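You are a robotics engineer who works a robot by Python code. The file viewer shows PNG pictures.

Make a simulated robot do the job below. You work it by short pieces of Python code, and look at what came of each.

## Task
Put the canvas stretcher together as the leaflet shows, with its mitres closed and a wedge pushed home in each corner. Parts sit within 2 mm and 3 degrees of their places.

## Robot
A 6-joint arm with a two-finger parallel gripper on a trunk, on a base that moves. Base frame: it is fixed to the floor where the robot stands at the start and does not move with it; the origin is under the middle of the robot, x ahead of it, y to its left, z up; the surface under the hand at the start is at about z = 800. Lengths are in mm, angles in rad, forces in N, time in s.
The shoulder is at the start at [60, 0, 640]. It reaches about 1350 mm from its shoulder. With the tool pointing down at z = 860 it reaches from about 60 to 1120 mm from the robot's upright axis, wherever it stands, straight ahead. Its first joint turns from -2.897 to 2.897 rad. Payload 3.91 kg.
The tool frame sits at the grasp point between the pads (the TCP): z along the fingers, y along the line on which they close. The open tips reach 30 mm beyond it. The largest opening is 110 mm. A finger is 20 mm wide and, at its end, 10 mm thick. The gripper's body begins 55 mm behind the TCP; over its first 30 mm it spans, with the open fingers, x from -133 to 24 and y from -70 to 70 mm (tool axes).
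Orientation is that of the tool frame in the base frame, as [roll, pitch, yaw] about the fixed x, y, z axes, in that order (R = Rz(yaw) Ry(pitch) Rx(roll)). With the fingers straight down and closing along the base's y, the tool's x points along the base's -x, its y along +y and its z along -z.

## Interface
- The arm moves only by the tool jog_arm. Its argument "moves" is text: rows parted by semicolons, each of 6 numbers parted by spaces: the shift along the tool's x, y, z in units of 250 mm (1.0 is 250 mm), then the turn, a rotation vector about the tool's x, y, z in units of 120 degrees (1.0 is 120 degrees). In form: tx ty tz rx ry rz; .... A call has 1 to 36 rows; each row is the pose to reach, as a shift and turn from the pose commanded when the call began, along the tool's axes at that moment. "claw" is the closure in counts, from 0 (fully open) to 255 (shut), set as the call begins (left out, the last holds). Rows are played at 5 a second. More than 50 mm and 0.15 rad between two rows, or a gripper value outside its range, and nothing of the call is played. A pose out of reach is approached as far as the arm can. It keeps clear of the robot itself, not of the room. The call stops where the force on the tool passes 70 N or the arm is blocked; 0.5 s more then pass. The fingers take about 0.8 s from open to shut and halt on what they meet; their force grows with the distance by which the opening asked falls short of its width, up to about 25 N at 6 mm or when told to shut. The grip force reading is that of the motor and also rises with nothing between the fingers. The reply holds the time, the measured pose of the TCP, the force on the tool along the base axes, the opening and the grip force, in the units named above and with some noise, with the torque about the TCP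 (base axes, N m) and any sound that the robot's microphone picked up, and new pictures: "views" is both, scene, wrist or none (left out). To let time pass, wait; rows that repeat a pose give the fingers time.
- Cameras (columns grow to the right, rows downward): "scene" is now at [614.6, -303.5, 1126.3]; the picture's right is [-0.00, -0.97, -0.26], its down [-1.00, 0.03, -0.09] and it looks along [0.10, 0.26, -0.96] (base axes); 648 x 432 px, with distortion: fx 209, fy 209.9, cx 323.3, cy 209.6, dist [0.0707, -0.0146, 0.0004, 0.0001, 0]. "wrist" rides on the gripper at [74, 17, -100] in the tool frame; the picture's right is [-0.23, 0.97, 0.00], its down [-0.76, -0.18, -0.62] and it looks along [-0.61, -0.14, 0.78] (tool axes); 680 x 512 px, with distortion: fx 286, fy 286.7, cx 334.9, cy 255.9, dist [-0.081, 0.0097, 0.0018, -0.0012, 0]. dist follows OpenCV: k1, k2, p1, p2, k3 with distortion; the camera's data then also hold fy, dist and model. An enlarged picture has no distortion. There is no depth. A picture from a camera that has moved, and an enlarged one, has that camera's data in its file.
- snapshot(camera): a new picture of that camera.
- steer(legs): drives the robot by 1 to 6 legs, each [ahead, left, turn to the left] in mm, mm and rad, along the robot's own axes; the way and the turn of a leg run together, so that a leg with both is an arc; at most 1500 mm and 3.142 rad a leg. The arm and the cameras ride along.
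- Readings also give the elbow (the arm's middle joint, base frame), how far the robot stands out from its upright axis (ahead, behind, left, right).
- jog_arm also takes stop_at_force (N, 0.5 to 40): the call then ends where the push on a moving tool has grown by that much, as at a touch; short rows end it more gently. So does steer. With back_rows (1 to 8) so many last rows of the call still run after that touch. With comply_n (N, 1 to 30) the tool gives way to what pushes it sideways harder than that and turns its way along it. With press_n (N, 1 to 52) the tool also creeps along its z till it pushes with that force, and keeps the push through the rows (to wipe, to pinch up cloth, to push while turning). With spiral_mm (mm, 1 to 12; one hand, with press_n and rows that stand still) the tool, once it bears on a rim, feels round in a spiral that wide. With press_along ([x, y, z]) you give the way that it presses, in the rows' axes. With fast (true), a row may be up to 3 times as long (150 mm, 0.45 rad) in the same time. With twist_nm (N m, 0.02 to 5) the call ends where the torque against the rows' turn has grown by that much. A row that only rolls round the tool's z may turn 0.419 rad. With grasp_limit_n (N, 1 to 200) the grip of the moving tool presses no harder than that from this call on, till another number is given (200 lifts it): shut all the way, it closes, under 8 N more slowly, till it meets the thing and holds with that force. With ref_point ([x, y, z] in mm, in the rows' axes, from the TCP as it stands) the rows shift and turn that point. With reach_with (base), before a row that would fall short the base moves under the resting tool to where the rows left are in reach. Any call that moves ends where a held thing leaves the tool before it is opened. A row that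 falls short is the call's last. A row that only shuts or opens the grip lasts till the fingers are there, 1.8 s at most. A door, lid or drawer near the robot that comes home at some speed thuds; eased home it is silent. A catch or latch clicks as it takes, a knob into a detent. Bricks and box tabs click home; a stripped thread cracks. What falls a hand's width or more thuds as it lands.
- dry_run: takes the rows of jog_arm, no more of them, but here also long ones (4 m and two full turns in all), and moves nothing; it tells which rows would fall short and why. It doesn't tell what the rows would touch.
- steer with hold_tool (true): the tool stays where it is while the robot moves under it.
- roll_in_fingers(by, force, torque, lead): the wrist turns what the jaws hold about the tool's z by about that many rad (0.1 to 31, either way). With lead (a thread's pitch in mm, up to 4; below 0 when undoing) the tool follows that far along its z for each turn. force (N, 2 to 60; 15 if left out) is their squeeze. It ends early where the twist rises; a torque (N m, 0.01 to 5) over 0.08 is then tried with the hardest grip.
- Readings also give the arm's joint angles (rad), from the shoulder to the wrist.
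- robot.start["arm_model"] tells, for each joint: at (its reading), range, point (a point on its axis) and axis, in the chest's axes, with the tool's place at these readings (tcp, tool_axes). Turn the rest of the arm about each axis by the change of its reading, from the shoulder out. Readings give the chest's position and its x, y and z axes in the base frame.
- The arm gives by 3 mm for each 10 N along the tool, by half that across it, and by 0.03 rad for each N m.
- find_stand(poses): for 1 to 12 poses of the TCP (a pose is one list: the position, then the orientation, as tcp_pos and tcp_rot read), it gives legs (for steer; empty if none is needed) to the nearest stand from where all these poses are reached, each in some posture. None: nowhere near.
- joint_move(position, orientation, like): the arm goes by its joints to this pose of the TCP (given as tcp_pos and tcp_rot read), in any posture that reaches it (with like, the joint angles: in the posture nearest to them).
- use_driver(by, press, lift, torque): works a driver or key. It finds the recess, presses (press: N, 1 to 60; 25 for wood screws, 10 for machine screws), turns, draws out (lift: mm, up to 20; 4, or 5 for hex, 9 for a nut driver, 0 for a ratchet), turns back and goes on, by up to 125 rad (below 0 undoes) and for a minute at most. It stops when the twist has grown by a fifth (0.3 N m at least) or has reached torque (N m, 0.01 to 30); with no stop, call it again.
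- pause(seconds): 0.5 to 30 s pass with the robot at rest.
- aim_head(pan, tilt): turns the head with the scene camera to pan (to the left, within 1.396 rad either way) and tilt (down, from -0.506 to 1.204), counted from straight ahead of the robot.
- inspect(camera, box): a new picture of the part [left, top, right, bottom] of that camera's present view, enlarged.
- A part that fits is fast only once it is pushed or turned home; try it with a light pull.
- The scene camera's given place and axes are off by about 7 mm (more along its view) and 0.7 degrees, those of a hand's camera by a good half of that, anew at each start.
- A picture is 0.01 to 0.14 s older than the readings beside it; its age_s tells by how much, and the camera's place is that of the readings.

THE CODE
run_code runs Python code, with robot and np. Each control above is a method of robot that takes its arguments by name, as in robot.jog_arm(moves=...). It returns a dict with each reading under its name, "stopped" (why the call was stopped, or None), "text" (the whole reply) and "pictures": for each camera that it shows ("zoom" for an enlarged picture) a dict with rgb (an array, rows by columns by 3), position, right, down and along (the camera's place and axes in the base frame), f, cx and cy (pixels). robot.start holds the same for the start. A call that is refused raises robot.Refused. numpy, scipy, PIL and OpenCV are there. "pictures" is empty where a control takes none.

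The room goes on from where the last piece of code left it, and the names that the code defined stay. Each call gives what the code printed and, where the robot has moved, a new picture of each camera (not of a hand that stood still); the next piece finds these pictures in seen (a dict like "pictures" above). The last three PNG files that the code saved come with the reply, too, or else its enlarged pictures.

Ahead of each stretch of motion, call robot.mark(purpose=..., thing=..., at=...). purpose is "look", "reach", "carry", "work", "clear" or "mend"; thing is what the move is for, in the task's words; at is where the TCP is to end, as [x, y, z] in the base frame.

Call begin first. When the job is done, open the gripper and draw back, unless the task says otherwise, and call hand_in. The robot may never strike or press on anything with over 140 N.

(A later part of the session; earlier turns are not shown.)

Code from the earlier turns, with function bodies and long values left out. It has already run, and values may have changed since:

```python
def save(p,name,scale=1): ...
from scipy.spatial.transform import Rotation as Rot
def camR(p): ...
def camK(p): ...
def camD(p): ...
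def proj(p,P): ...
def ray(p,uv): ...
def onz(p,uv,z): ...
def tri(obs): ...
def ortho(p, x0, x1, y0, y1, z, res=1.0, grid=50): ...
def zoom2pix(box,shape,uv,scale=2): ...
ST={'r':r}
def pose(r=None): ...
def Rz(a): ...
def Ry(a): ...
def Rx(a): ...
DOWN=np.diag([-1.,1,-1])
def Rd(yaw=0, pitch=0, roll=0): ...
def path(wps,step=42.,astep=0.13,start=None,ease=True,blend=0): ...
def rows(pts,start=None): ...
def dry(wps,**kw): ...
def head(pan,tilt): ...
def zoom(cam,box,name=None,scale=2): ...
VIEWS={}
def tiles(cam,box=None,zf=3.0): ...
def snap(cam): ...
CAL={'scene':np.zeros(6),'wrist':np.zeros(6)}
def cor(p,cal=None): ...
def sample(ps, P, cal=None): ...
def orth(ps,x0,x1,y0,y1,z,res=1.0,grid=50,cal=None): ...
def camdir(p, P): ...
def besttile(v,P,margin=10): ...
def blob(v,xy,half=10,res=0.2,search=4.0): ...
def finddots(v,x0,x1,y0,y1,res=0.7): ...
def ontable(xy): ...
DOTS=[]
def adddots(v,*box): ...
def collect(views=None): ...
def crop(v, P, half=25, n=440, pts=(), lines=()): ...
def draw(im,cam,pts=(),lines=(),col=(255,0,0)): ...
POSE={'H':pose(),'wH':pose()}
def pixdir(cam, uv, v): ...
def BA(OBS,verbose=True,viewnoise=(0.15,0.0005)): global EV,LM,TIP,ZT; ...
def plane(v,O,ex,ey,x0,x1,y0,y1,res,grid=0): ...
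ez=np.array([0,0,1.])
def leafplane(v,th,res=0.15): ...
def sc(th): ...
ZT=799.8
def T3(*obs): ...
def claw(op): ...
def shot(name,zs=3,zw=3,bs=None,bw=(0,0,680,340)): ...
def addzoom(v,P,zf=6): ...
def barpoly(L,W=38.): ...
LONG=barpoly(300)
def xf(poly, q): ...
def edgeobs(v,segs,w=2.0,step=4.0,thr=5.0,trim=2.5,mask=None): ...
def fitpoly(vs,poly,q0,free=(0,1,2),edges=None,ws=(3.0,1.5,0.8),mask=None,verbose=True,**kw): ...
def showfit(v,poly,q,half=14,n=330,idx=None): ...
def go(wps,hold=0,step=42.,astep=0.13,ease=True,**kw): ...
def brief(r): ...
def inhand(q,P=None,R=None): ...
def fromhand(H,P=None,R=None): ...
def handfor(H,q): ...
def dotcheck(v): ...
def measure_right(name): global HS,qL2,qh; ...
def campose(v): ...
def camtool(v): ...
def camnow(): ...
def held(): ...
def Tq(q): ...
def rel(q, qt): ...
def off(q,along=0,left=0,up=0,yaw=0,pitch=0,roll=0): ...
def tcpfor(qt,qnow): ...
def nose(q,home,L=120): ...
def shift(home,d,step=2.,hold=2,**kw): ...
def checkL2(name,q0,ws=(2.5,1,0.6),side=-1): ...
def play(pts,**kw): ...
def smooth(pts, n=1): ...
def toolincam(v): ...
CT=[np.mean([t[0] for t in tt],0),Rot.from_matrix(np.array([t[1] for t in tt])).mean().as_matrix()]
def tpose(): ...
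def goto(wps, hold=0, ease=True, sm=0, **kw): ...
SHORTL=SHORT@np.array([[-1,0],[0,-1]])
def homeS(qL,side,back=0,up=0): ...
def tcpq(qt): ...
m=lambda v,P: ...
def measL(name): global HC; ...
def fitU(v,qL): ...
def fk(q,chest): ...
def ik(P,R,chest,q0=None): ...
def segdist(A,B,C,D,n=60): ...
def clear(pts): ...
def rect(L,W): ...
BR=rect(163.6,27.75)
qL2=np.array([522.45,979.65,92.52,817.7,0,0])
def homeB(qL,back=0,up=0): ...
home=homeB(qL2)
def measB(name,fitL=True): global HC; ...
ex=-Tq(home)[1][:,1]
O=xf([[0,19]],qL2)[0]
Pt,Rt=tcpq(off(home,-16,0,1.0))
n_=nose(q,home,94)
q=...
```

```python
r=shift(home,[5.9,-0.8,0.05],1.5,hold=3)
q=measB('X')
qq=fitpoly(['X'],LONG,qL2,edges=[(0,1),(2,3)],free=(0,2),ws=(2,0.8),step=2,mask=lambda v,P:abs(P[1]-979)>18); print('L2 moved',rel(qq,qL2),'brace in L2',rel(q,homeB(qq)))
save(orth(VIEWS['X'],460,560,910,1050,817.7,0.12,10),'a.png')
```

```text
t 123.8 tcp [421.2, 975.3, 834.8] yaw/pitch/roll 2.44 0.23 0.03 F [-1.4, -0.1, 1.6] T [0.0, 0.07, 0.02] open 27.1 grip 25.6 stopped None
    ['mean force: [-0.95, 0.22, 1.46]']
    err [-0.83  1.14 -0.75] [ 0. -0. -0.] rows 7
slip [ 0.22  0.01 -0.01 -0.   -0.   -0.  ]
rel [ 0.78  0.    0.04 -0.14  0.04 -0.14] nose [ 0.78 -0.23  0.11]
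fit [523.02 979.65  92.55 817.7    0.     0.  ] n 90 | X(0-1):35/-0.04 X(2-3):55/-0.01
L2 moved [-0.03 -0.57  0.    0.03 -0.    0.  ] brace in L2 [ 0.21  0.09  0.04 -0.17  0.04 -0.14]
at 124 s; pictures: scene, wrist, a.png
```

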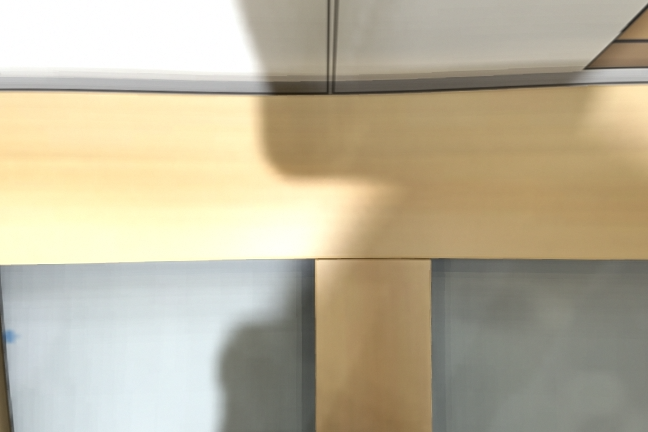

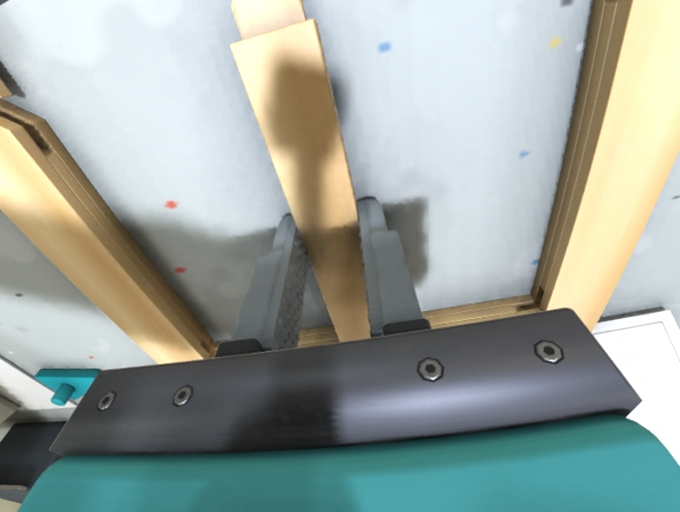

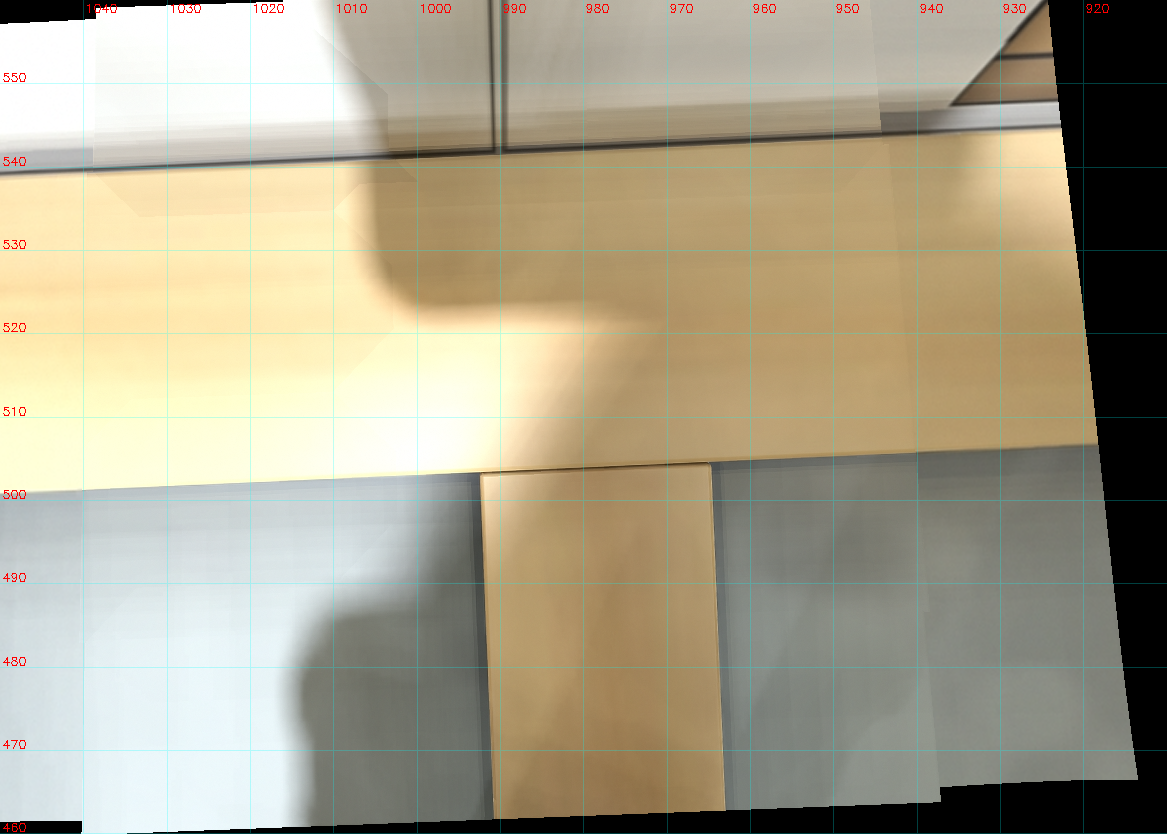

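```python
P,R=pose()
robot.mark(purpose='clear',thing='cross brace',at=[345,950,985])
pts=[(P,R)]*2+smooth(path([(P+ez*28,R,12),(P+[-20,-5,85],R,35),((345,950,985),Rd(2.5),42)]))
r=play(pts,claw=claw(56))
shot('Y',4,0,bs=[100,70,520,380])
qL2,qSR,qSL=fitU('Y',qq)
qBr=fitpoly(['Y'],BR,homeB(qL2),edges=[(0,1),(2,3),(3,0)],ws=(1.5,0.8)); print('brace',rel(qBr,homeB(qL2)))
save(orth(VIEWS['Y'],270,580,790,1160,817.7,0.3,20),'a.png')
save(orth(VIEWS['Y'],270,350,790,1160,ZT,0.3,10),'b.png')
qL1=fitpoly(['wJ'],LONG,(851.5,-128,-90,817.7),edges=[(0,1),(2,3)],ws=(4,2),free=(0,2)); 
save(orth(VIEWS['wJ'],780,960,-320,60,817.7,0.3,20),'c.png')
```

```text
t 126.6 tcp [343.9, 949.5, 982.9] yaw/pitch/roll 2.44 0.23 0.03 F [0.4, -0.2, 0.2] T [0.0, -0.02, 0.0] open 56.2 grip 0.1 stopped None
    err [-1.1 -0.5 -2.1] [ 0.04 -0.23 -0.06] rows 10
fit [522.56 979.65  92.57 817.7    0.     0.  ] n 130 | Y(0-1):75/-0.00 Y(2-3):55/0.00
fit [427.71 844.62   2.36 817.7    0.     0.  ] n 113 | Y(0-1):59/-0.04 Y(2-3):41/-0.11 Y(3-0):13/0.00
fit [ 416.21 1106.25    2.46  817.7     0.      0.  ] n 112 | Y(0-1):59/-0.01 Y(2-3):40/-0.01 Y(1-2):13/0.00
right [ 0.18  0.36  0.   -0.22 -0.    0.  ] left [ 0.44  0.24  0.   -0.11 -0.    0.  ]
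fit [422.4  975.07   2.46 817.7    0.     0.  ] n 67 | Y(0-1):36/0.00 Y(2-3):25/0.01 Y(3-0):6/-0.01
brace [ 0.73 -0.08  0.   -0.11 -0.    0.  ]
fit [ 851.64 -128.    -90.18  817.7     0.      0.  ] n 123 | wJ(0-1):73/-0.11 wJ(2-3):50/-0.19
at 127 s; pictures: scene, wrist, a.png, b.png, c.png
```

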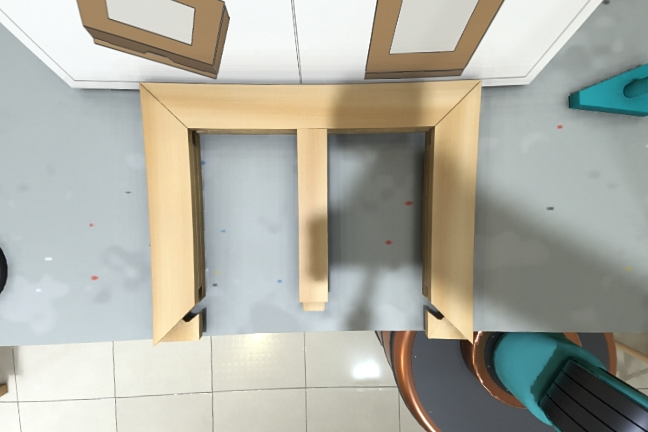

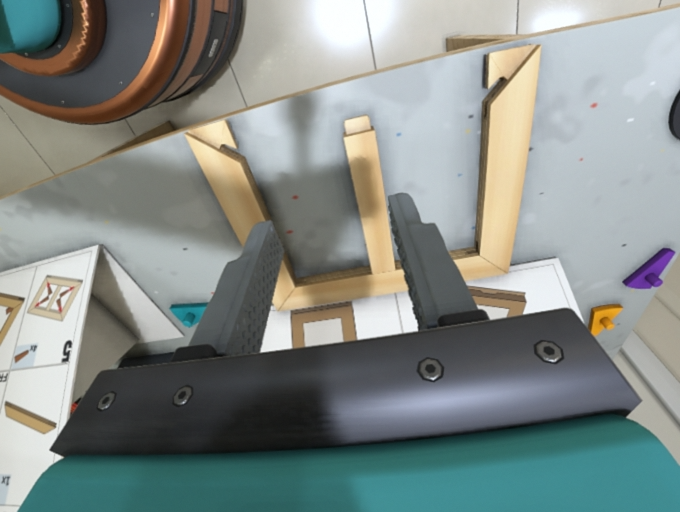

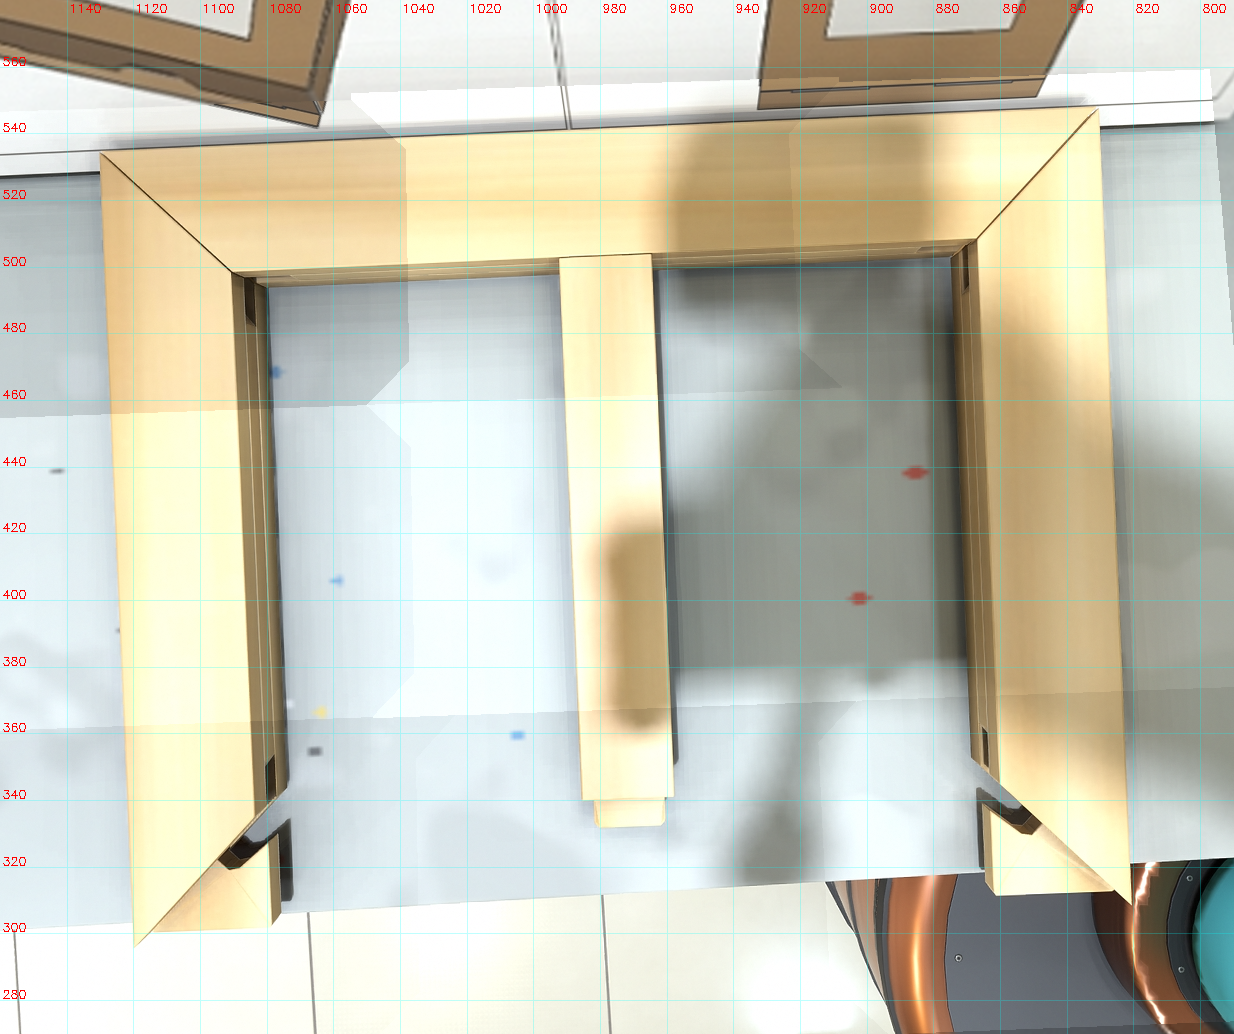

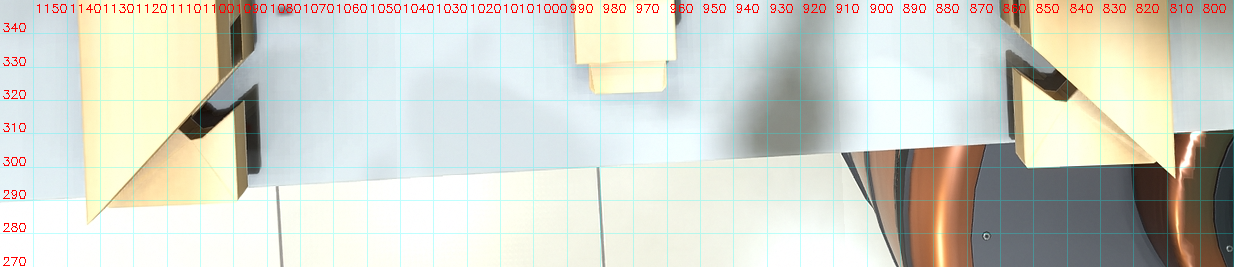

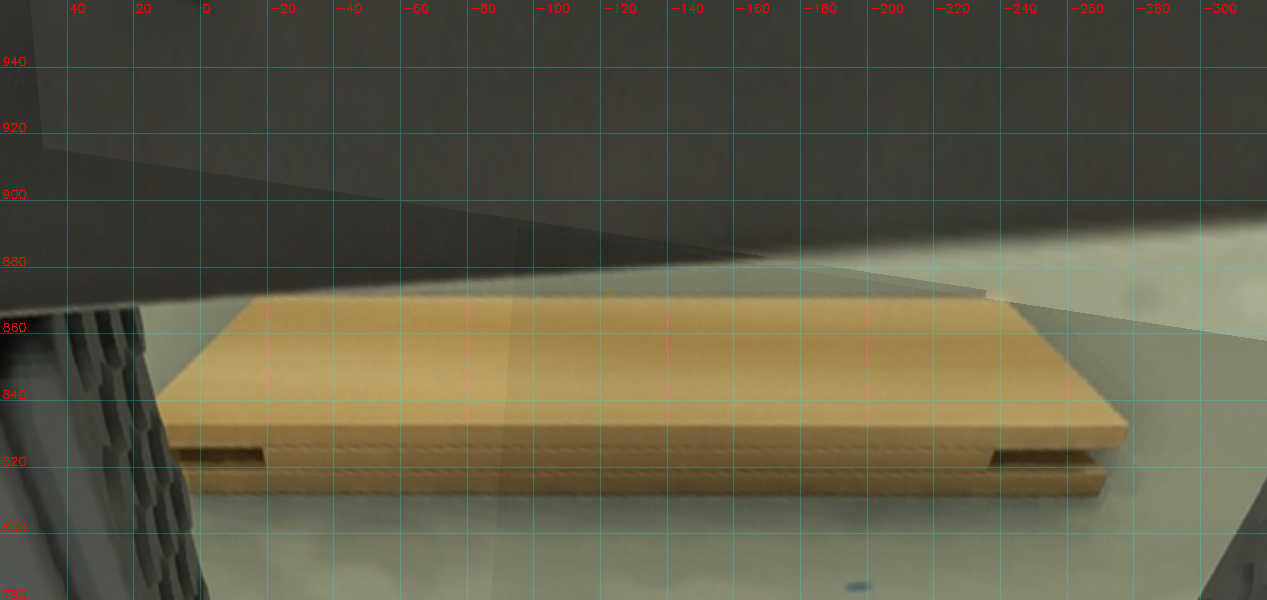

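```python
def pathclear(pts):
    ch=np.array(ST['r']['chest position']); q=ST['r']['joint angles']; out=[]
    for P,R in pts:
        q,p_,e=ik(P,R,ch,q); out.append(clear(p_)+[round(q[6],2)])
    out=np.array(out); print('min clearance forearm/upper arm, leaflet 1, 2:',out[:,:4].min(0),'joint 7',out[:,4].min(),out[:,4].max())
qL1=np.array([851.6,-128,-90.18,817.7,0,0])
G=xf([[-35,0]],qL1)[0]; G[2]=834; Rg=Rd(qL1[2]+180); print(G)
wps=[((420,760,1130),Rd(20),47),((640,200,1135),Rd(70),47),(G+[-12,0,130],Rg,47),(G+[-2,0,45],Rg,30)]
pts=smooth(path(wps),1); print(len(pts),robot.dry_run(moves=rows(pts))['text']); pathclear(pts+[(G,Rg)])
```

```text
[851.70995556 -93.00017272 834.        ]
31 every row is in reach
min clearance forearm/upper arm, leaflet 1, 2: [112. 160. 365. 545.] joint 7 -2.18 0.96
at 127 s; pictures: scene, wrist
```

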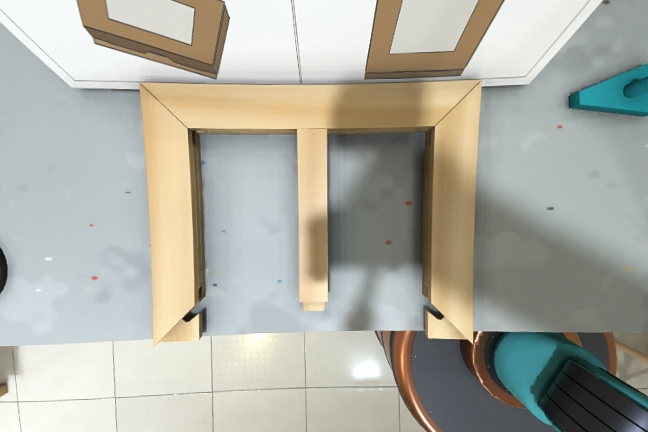

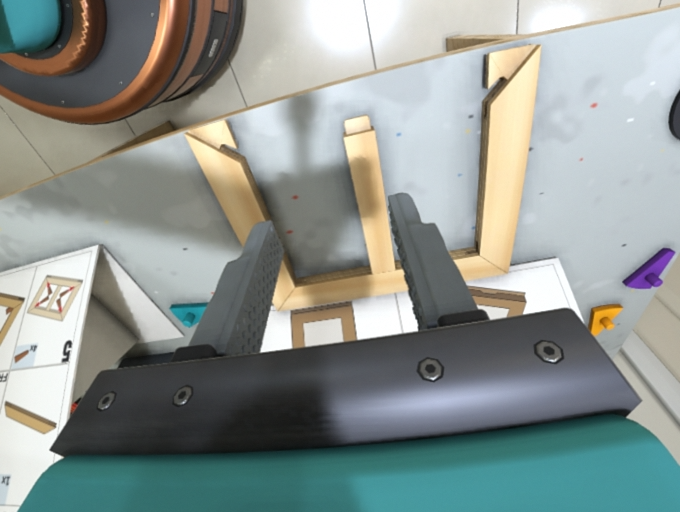

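```python
robot.mark(purpose='reach',thing='second long bar',at=list(G.round(1)))
r=play(pts+[pts[-1]])
shot('Z',3,0,bs=[216,0,500,432])
qL1=fitpoly(['Z'],LONG,qL1,edges=[(0,1),(2,3),(3,0)],ws=(3,1.2,0.6),step=2); fitpoly(['Z'],LONG,qL1,edges=[(0,1),(2,3),(3,0)],free=(0,1,2,3),ws=(0.6,),step=2)
save(VIEWS['Z'][0],'a.png')
```

```text
t 133.9 tcp [850.0, -92.6, 880.9] yaw/pitch/roll 89.82 0.11 0.09 F [-0.2, 0.3, 0.5] T [-0.02, -0.03, -0.05] open 56.2 grip 0.1 stopped None
    err [0.29 0.4  1.9 ] [ 0.11  0.09 -0.  ] rows 32
fit [ 850.55 -129.19  -90.16  817.7     0.      0.  ] n 131 | Z(0-1):62/-0.00 Z(2-3):43/-0.00 Z(3-0):26/0.00
fit [ 850.55 -129.19  -90.16  817.71    0.      0.  ] n 131 | Z(0-1):62/-0.00 Z(2-3):43/0.00 Z(3-0):26/0.00
at 134 s; pictures: scene, wrist, a.png
```

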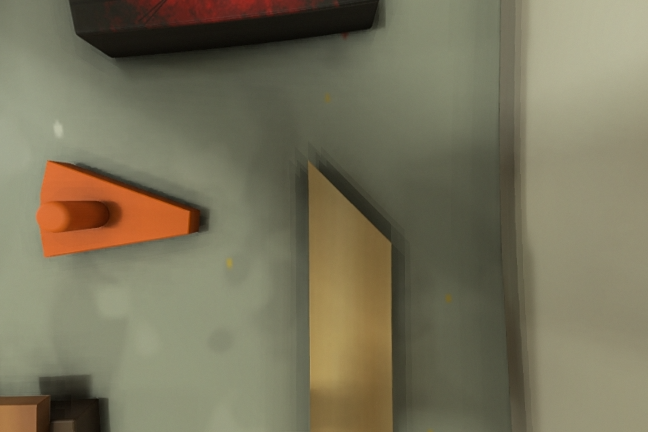

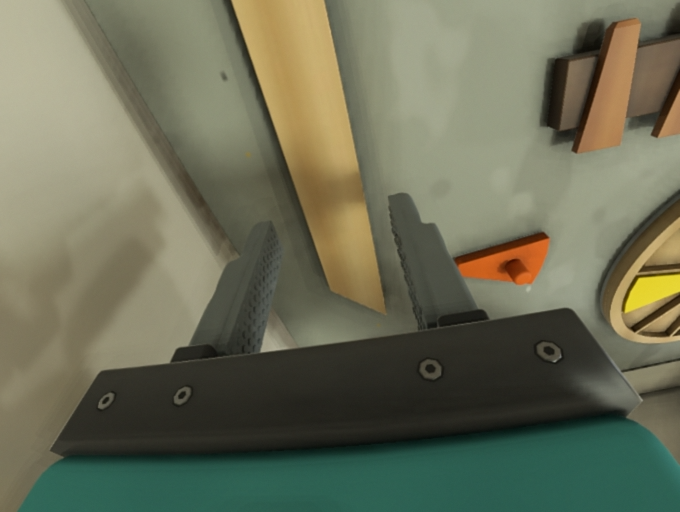

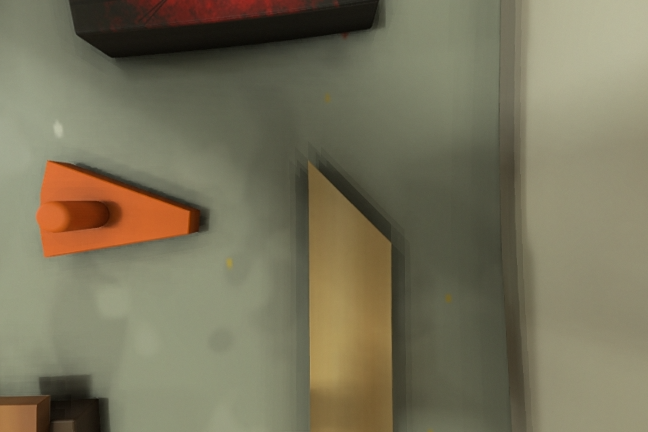

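```python
G=xf([[-31,0]],qL1)[0]; G[2]=834; Rg=Rd(qL1[2]+180)
r=goto([(G+ez*14,Rg,16),(G,Rg,7)],hold=1)
P,R=pose(); r=play([(P,R)]*5,claw=255)
shot('Z',3,3,bs=[216,0,500,432],bw=[200,0,430,340])
Pt_,Rt_=tpose(); e=Rot.from_matrix(Rt_@DOWN.T).as_euler('ZYX',degrees=True); print('true tool',Pt_.round(2),e.round(2))
LONGL=LONG@np.array([[-1,0],[0,-1]])   # x towards the head, outer edge at +y
qh=qL1.copy(); qh[2]+=180
qh=fitpoly(['Z'],LONGL,qh,edges=[(0,1),(2,3),(3,0)],free=(0,1,2,3),ws=(2.5,1,0.6),step=2); fitpoly(['Z'],LONGL,qh,edges=[(0,1),(2,3),(3,0)],free=(0,1,2,3,4),ws=(0.6,),step=2)
qh[5]=e[2]; qh=fitpoly(['Z'],LONGL,qh,edges=[(0,1),(2,3),(3,0)],free=(0,1,2,3),ws=(0.6,),step=2)
HC=inhand(qh,*campose('Z')); print((CT[1].T@(HC[0]-CT[0])).round(2))
qw=fitpoly(['wZ'],LONGL,qh,edges=[(0,1),(2,3)],free=(0,2,3,4),ws=(3,1.5,0.8),step=2,mask=lambda v,P:P[1]<-110 or P[1]>-60)
HW=inhand(qw,*campose('wZ'))
save(VIEWS['Z'][0],'a.png')
```

```text
t 135.5 tcp [850.3, -98.3, 833.0] yaw/pitch/roll 89.82 0.17 0.09 F [0.5, 0.0, -0.2] T [-0.01, 0.01, 0.0] open 56.2 grip 0.0 stopped None
    true [850.17 -98.07 833.81] err [-0.46  0.12 -0.19] [ 0.12 -0.03 -0.01] rows 7
t 136.9 tcp [851.5, -98.8, 834.7] yaw/pitch/roll 89.82 -0.00 0.15 F [0.3, -0.2, -0.3] T [-0.02, -0.01, 0.02] open 37.7 grip 25.4 stopped None
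    ['mean force: [0.17, 0.1, -0.04]']
    err [ 1.2 -0.5  1.7] [-0.17  0.06  0.  ] rows 5
true tool [851.08 -97.88 833.8 ] [89.83  0.09  0.1 ]
fit [ 849.63 -129.41   90.3   817.68    0.      0.  ] n 83 | Z(0-1):38/-0.00 Z(2-3):19/-0.00 Z(3-0):26/-0.00
fit [ 849.63 -129.41   90.3   817.67    0.      0.  ] n 82 | Z(0-1):37/0.00 Z(2-3):19/0.00 Z(3-0):26/0.00
fit [ 849.64 -129.42   90.31  817.7     0.      0.1 ] n 82 | Z(0-1):37/0.00 Z(2-3):19/-0.00 Z(3-0):26/0.00
[31.51  1.32 16.16]
fit [ 849.75 -129.42   90.42  818.33    0.11    0.1 ] n 98 | wZ(0-1):38/0.00 wZ(2-3):60/0.00
at 137 s; pictures: scene, wrist, a.png
```

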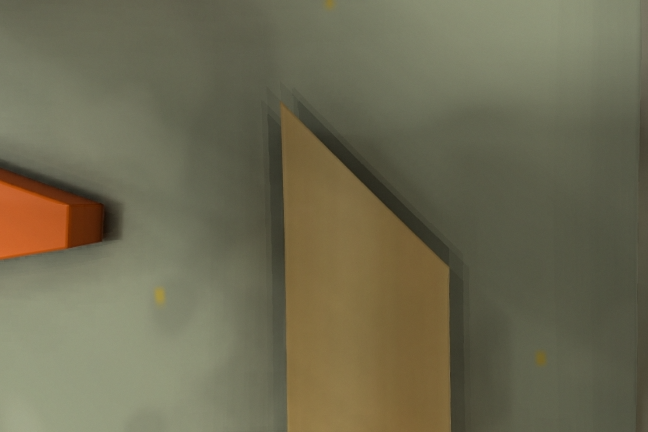

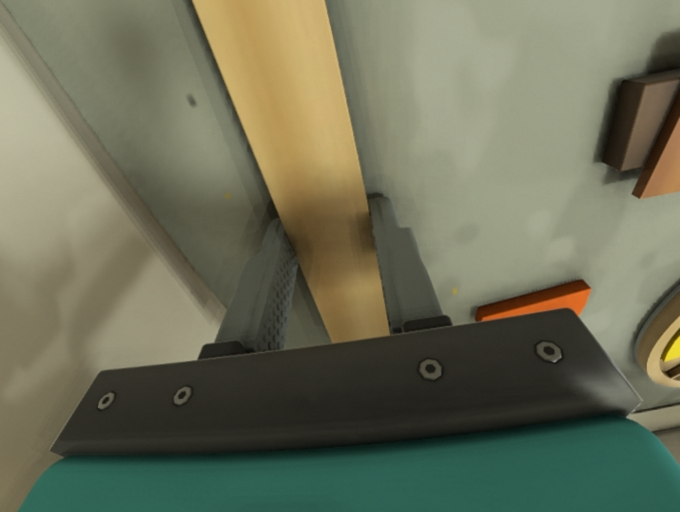

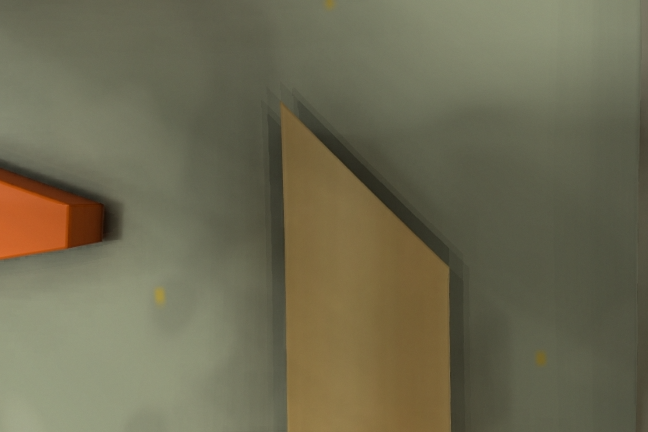

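```python
home=np.array([321.05,971.1,92.52,817.7,0,0])
Pt,Rt=tcpq(off(home,0,50,24))
robot.mark(purpose='carry',thing='second long bar',at=list(tcpq(off(home,0,42,0))[0].round(1)))
wps=[(Pt_+[-3,0,35],Rt_,18),(Pt_+[-25,0,140],Rt_,45),((700,50,1140),Rt_,47),((420,720,1140),Rt,47),((320,920,1040),Rt,47),(Pt+[5,-8,60],Rt,47)]
pts=smooth(path(wps),1); print(len(pts),robot.dry_run(moves=rows(pts))['text']); pathclear(pts)
r=goto(wps,sm=1)
def measT(name,w=False):
    global HC
    shot(name,3,3 if w else 0,bs=[110,0,648,432],bw=[200,0,680,340])
    q0=fromhand(HC,*campose(name))
    q=fitpoly([name],LONGL,q0,free=(0,1,2,3,4),edges=[(0,1),(2,3),(3,0)],ws=(2,1,0.6),step=2,verbose=False)
    print('slip',rel(q,q0)); HC=inhand(q,*campose(name)); ends(q); return q
def ends(q):
    d=rel(q,home); print('rel',d,'| left inner corner: back %.2f up %.2f | right: back %.2f up %.2f'%(d[1]+112*np.radians(d[3]),d[2]+112*np.radians(d[4])-19*np.radians(d[5]),d[1]-112*np.radians(d[3]),d[2]-112*np.radians(d[4])-19*np.radians(d[5])))
q=measT('T')
```

```text
36 every row is in reach
min clearance forearm/upper arm, leaflet 1, 2: [116. 161. 395. 547.] joint 7 -2.19 -0.4
t 145.4 tcp [275.0, 990.7, 918.0] yaw/pitch/roll 92.22 -0.11 0.15 F [-0.7, -0.2, -0.3] T [0.0, -0.01, 0.0] open 37.7 grip 24.8 stopped None
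    true [274.29 991.64 917.56] err [-2.01 -0.83 -0.25] [-0.08 -0.07  0.14] rows 36
slip [ 0.09  0.05  0.08 -0.03 -0.04  0.  ]
rel [-8.89 47.36 83.88  0.11 -0.13 -0.07] | left inner corner: back 47.58 up 83.65 | right: back 47.14 up 84.16
at 145 s; pictures: scene, wrist, 663_zoom.png, 664_zoom.png, 665_zoom.png
```

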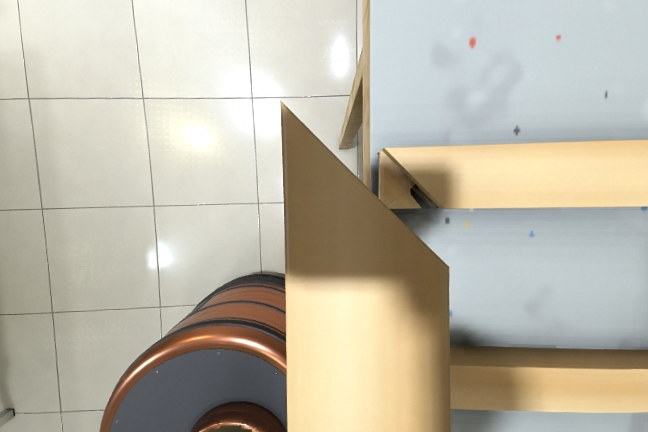

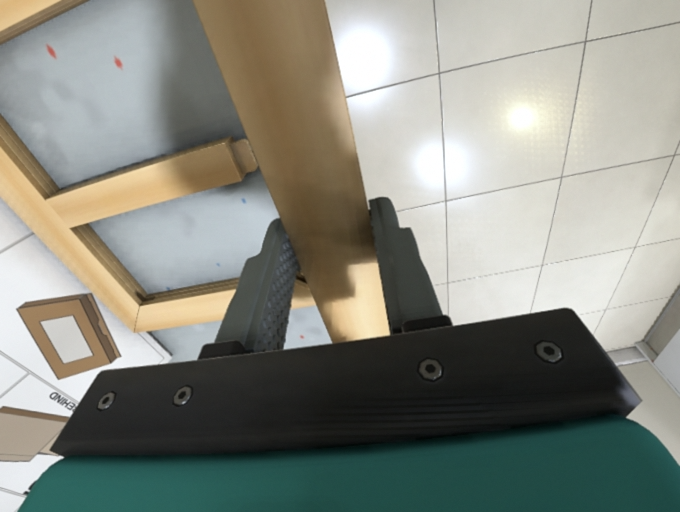

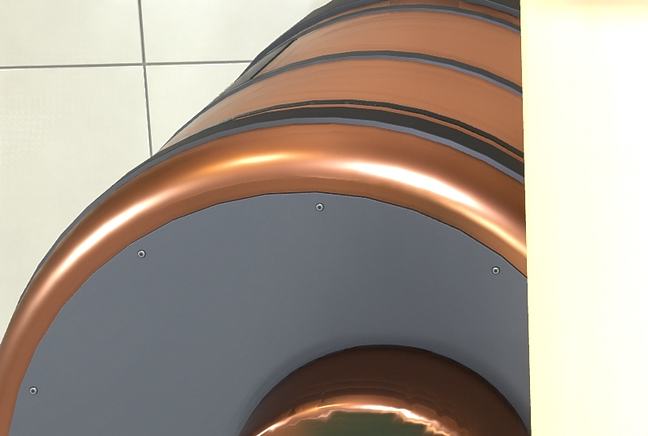

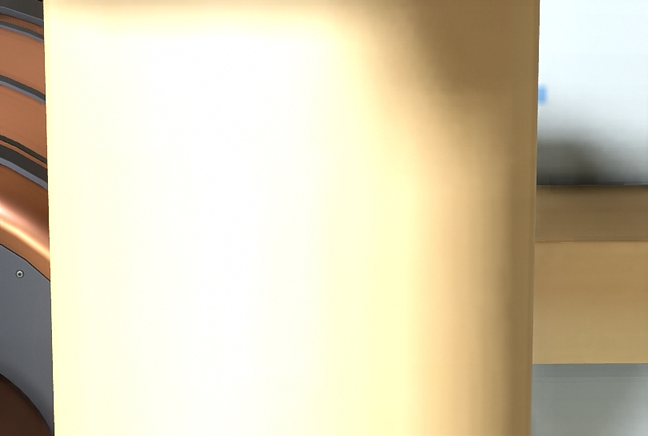

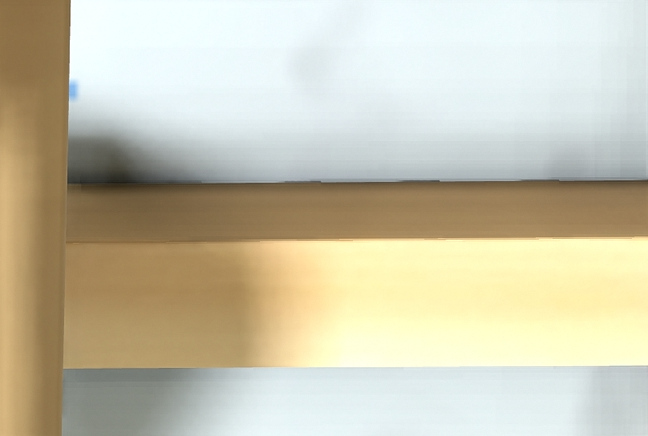

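```python
Pt,Rt=tcpq(off(home,0,43,2.0))
r=goto([(Pt+ez*22+[-3,0,0],Rt,30),(Pt,Rt,9)],hold=2)
q=measT('T')
a=orth(VIEWS['T'],255,345,1040,1150,811.2,0.1,10); save(a,'a.png')
save(orth(VIEWS['T'],275,315,1040,1170,ZT,0.1,5),'b.png')
```

```text
t 147.3 tcp [279.2, 1001.3, 835.9] yaw/pitch/roll 92.22 -0.17 0.15 F [0.7, 0.6, -0.3] T [0.0, 0.0, 0.01] open 37.7 grip 24.8 stopped None
    ['mean force: [0.11, -0.26, -0.76]']
    true [ 279.28 1001.03  835.31] err [ 0.95  0.34 -0.44] [-0.15 -0.07  0.11] rows 9
slip [ 0.01 -0.01  0.05  0.   -0.02 -0.  ]
rel [ 0.26 41.94  1.7   0.11 -0.18 -0.06] | left inner corner: back 42.16 up 1.37 | right: back 41.72 up 2.07
at 147 s; pictures: scene, wrist, a.png, b.png
```

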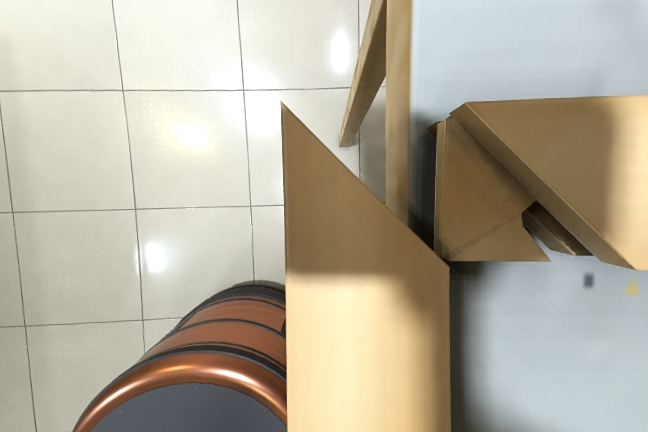

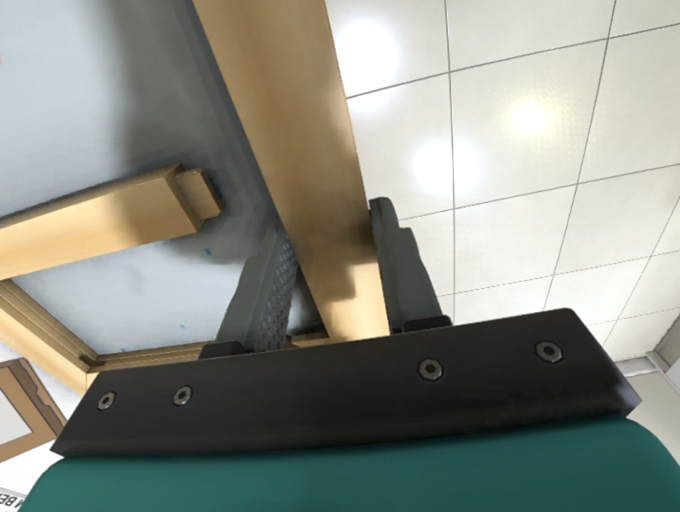

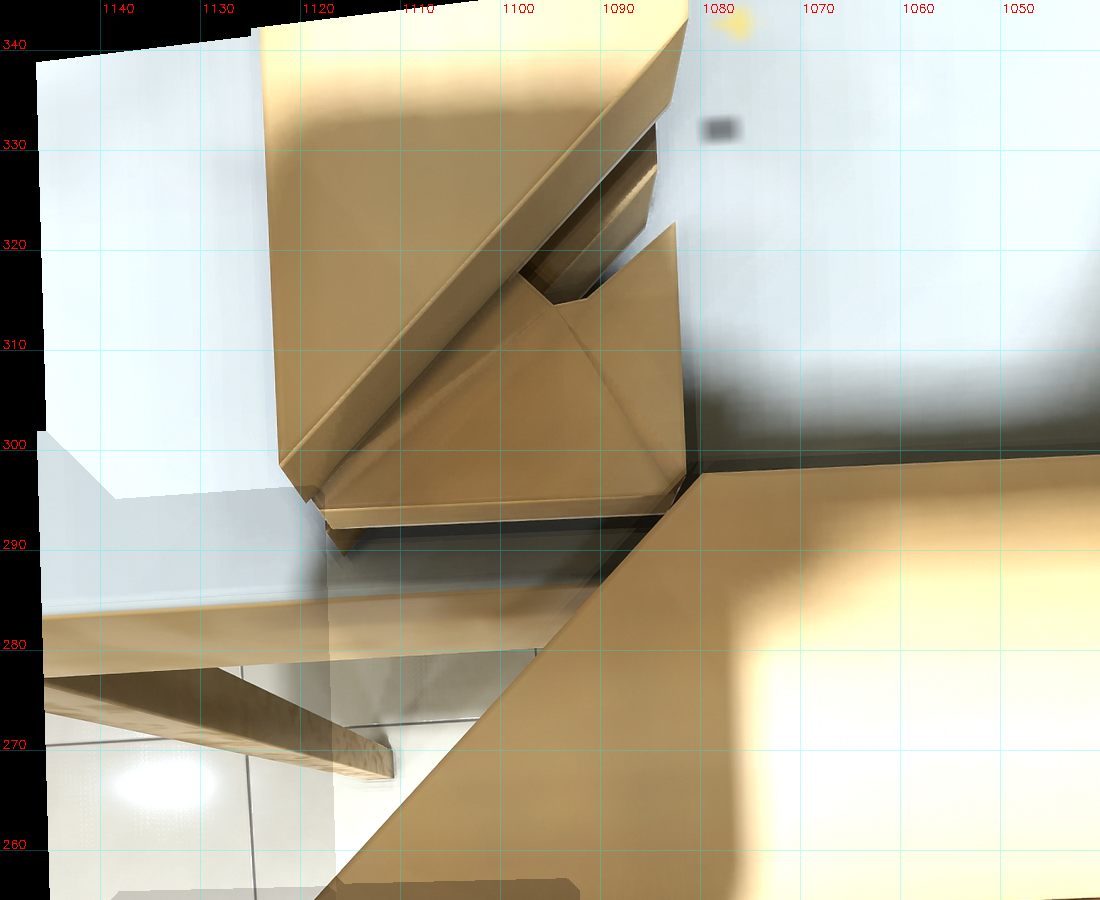

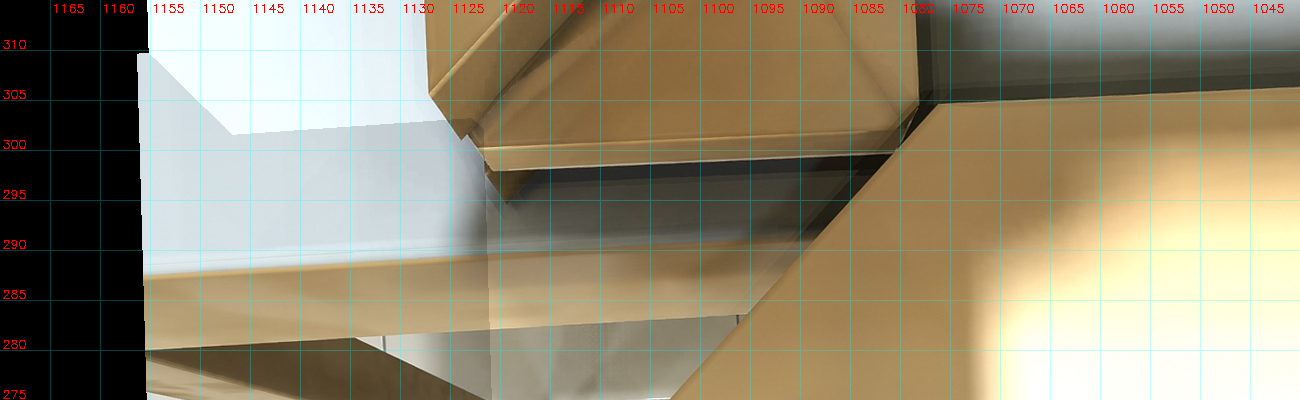

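```python
CAL0={k:v.copy() for k,v in CAL.items()}; ZT0=ZT
for v in ('T','Z','V','Q','Y','U'): dotcheck(v)
qs=fitpoly(['T'],SHORTL,qSL+[-1.5,0,0,0,0,0],edges=[(0,1),(2,3),(1,2)],ws=(2,1,0.6),step=1.5); print('left bar here vs before',rel(qs,qSL))
V=xf(SHORTL,qs); print(V.round(1))
save(showfit('T',SHORTL,qs,10,500,[1,2]),'a.png')
```

```text
T no dots
Z 1 median [-1.08 -0.82] spread [0. 0.]
V 1 median [-0.9  -0.46] spread [0. 0.]
Q 1 median [ 0.71 -1.05] spread [0. 0.]
Y 9 median [ 0.08 -0.29] spread [0.16 0.43]
U 11 median [-0.02 -0.29] spread [0.44 0.33]
fit [ 415.18 1105.58    2.49  817.7     0.      0.  ] n 60 | T(0-1):24/0.00 T(2-3):1/0.02 T(1-2):35/0.04
left bar here vs before [-1.05 -0.63  0.    0.04 -0.    0.  ]
[[ 534.2 1129.8  817.7]
 [ 294.5 1119.3  817.7]
 [ 334.1 1083.   817.7]
 [ 497.9 1090.2  817.7]]
at 147 s; pictures: a.png
```

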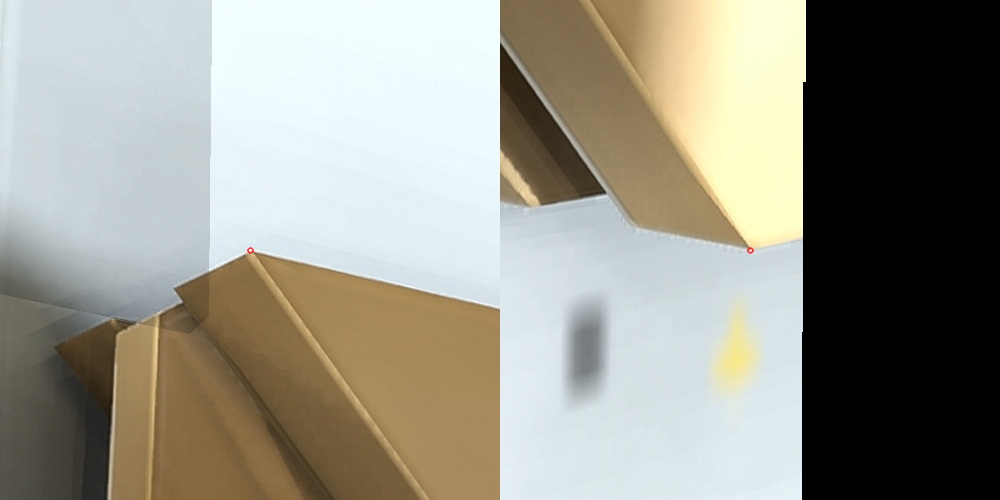

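```python
dW=-(Rz(2.5)@np.array([0.175,0.875,0]))
for cam,v in (('scene','Y'),('wrist','wY')):
    CAL[cam][:3]+=camR(VIEWS[v][0])@dW
print(CAL)
for d in DOTS: d+=dW[:2]
for qx in (qL2,qSR,qSL,qBr,home): qx[:2]+=dW[:2]
qs=fitpoly(['T'],SHORTL,qSL,edges=[(0,1),(2,3),(1,2)],ws=(2,1,0.6),step=1.5); print('left bar here vs before',rel(qs,qSL))
q=held(); ends(q)
im=orth(VIEWS['T'],275,315,1040,1170,ZT,0.1,5); save(im,'a.png')
Pc,_=campose('T'); print('camera',Pc.round(1))
V=xf(SHORTL,qs)
im=plane('T',xf([[-120,0,-18]],qs)[0],-Tq(qs)[1][:,1],(0,0,1),-25,25,-3,21,0.05,2); save(im,'b.png')
```

```text
{'scene': array([-11.12712589,   8.33953181,  -1.52414238,  -0.0077698 ,  -0.00425016,   0.00679382]), 'wrist': array([ 1.92740407, -5.53408868,  6.79065565,  0.00750519, -0.00919415, -0.00148034])}
fit [ 416.06 1105.44    2.49  817.7     0.      0.  ] n 60 | T(0-1):24/0.00 T(2-3):1/0.03 T(1-2):35/0.04
left bar here vs before [-0.    0.07  0.    0.04 -0.    0.  ]
rel [ 0.96 40.9   1.7   0.11 -0.18 -0.06] | left inner corner: back 41.12 up 1.37 | right: back 40.68 up 2.07
camera [ 264.6 1097.3  867.7]
at 147 s; pictures: a.png, b.png
```

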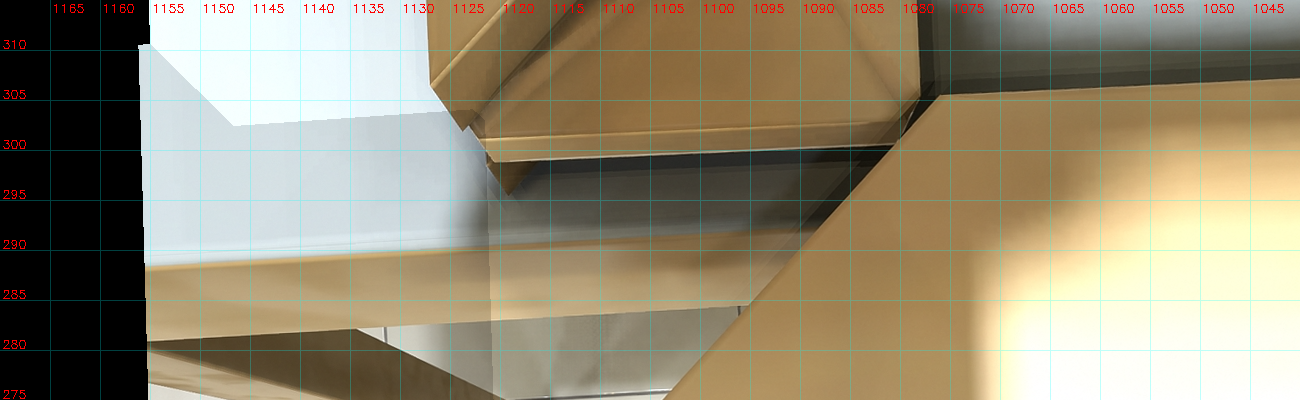

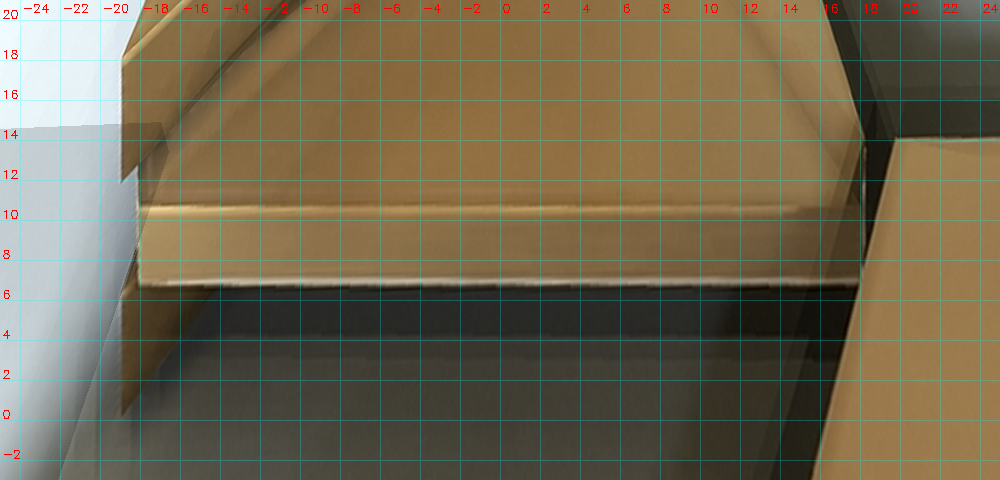

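```python
robot.mark(purpose='work',thing='second long bar onto the tenons',at=list(tcpq(home)[0].round(1)))
P1,R1=tcpq(off(home,0,39.2,1.3)); P2,R2=tcpq(off(home,0,38.8,0.1))
r=goto([(P1,R1,2),(P2,R2,0.7)],hold=3,ease=False)
q=held(); ends(q)
```

```text
t 148.6 tcp [281.2, 999.0, 834.6] yaw/pitch/roll 91.76 0.06 0.09 F [0.1, -0.2, 0.2] T [-0.03, -0.02, -0.01] open 37.7 grip 25.0 stopped None
    ['mean force: [-0.24, 0.05, -0.38]']
    true [281.99 999.79 833.95] err [-0.39 -0.18  0.14] [ 0.08  0.03 -0.28] rows 6
rel [-0.14 39.35  0.2  -0.28  0.08  0.03] | left inner corner: back 38.80 up 0.35 | right: back 39.90 up 0.03
at 149 s; pictures: scene, wrist
```

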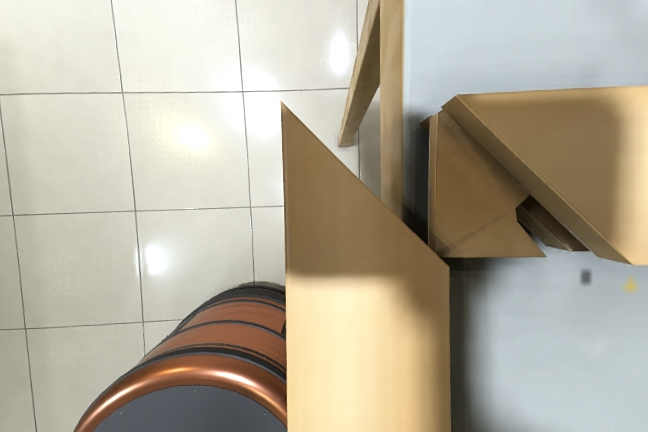

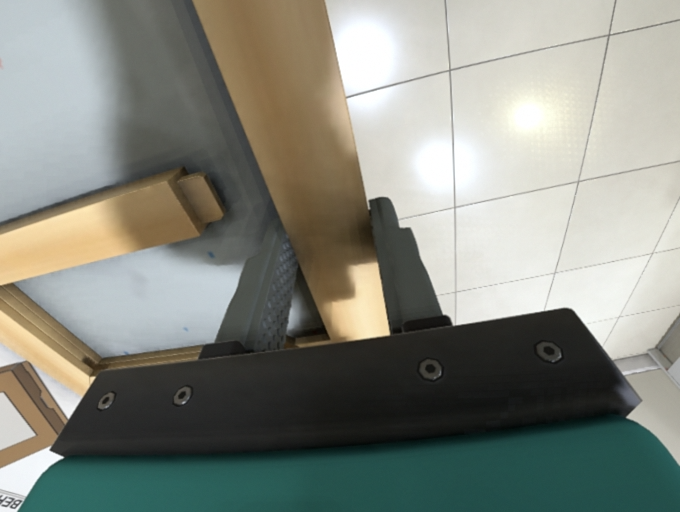

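```python
VIEWS['w0T']=[snap('wrist')]+tiles('wrist',[0,100,227,420],3); POSE['w0T']=pose()
qB0=fitpoly(['w0T'],BR,qBr,edges=[(0,1),(2,3),(3,0)],ws=(3,1.5,0.8),step=2)
r=shift(home,[0.1,-6.5,0.0],1.3,stop_at_force=4)
q=measT('T')
qs=fitpoly(['T'],SHORTL,qSL,edges=[(0,1),(2,3),(1,2)],ws=(2,1,0.6),step=1.5); print('left bar moved',rel(qs,qSL))
VIEWS['wT']=[snap('wrist')]+tiles('wrist',[0,100,227,420],3)
qB1=fitpoly(['wT'],BR,qB0,edges=[(0,1),(2,3),(3,0)],ws=(3,1.5,0.8),step=2); print('brace moved',rel(qB1,qB0))
save(VIEWS['T'][0],'a.png')
```

```text
fit [421.58 974.45   2.37 817.7    0.     0.  ] n 136 | w0T(0-1):52/0.16 w0T(2-3):71/0.04 w0T(3-0):13/-0.00
t 150.4 tcp [286.8, 1000.2, 834.0] yaw/pitch/roll 91.76 0.17 0.09 F [-0.4, 0.8, 1.1] T [0.01, -0.01, 0.03] open 37.7 grip 25.2 stopped None
    ['mean force: [0.02, 0.31, 0.83]']
    err [-0.89  0.81 -0.6 ] [0.11 0.   0.  ] rows 8
slip [ 0.03  0.07  0.17 -0.13 -0.31 -0.  ]
rel [ 0.23 32.92  0.11 -0.38 -0.08 -0.  ] | left inner corner: back 32.18 up -0.05 | right: back 33.66 up 0.27
fit [ 416.04 1105.59    2.56  817.7     0.      0.  ] n 71 | T(0-1):30/0.00 T(2-3):6/0.00 T(1-2):35/0.04
left bar moved [-0.02  0.22  0.    0.1  -0.    0.  ]
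fit [422.41 974.49   2.49 817.7    0.     0.  ] n 143 | wT(0-1):56/0.05 wT(2-3):74/0.02 wT(3-0):13/-0.01
brace moved [ 0.83  0.    0.    0.12 -0.    0.  ]
at 150 s; pictures: scene, wrist, a.png
```

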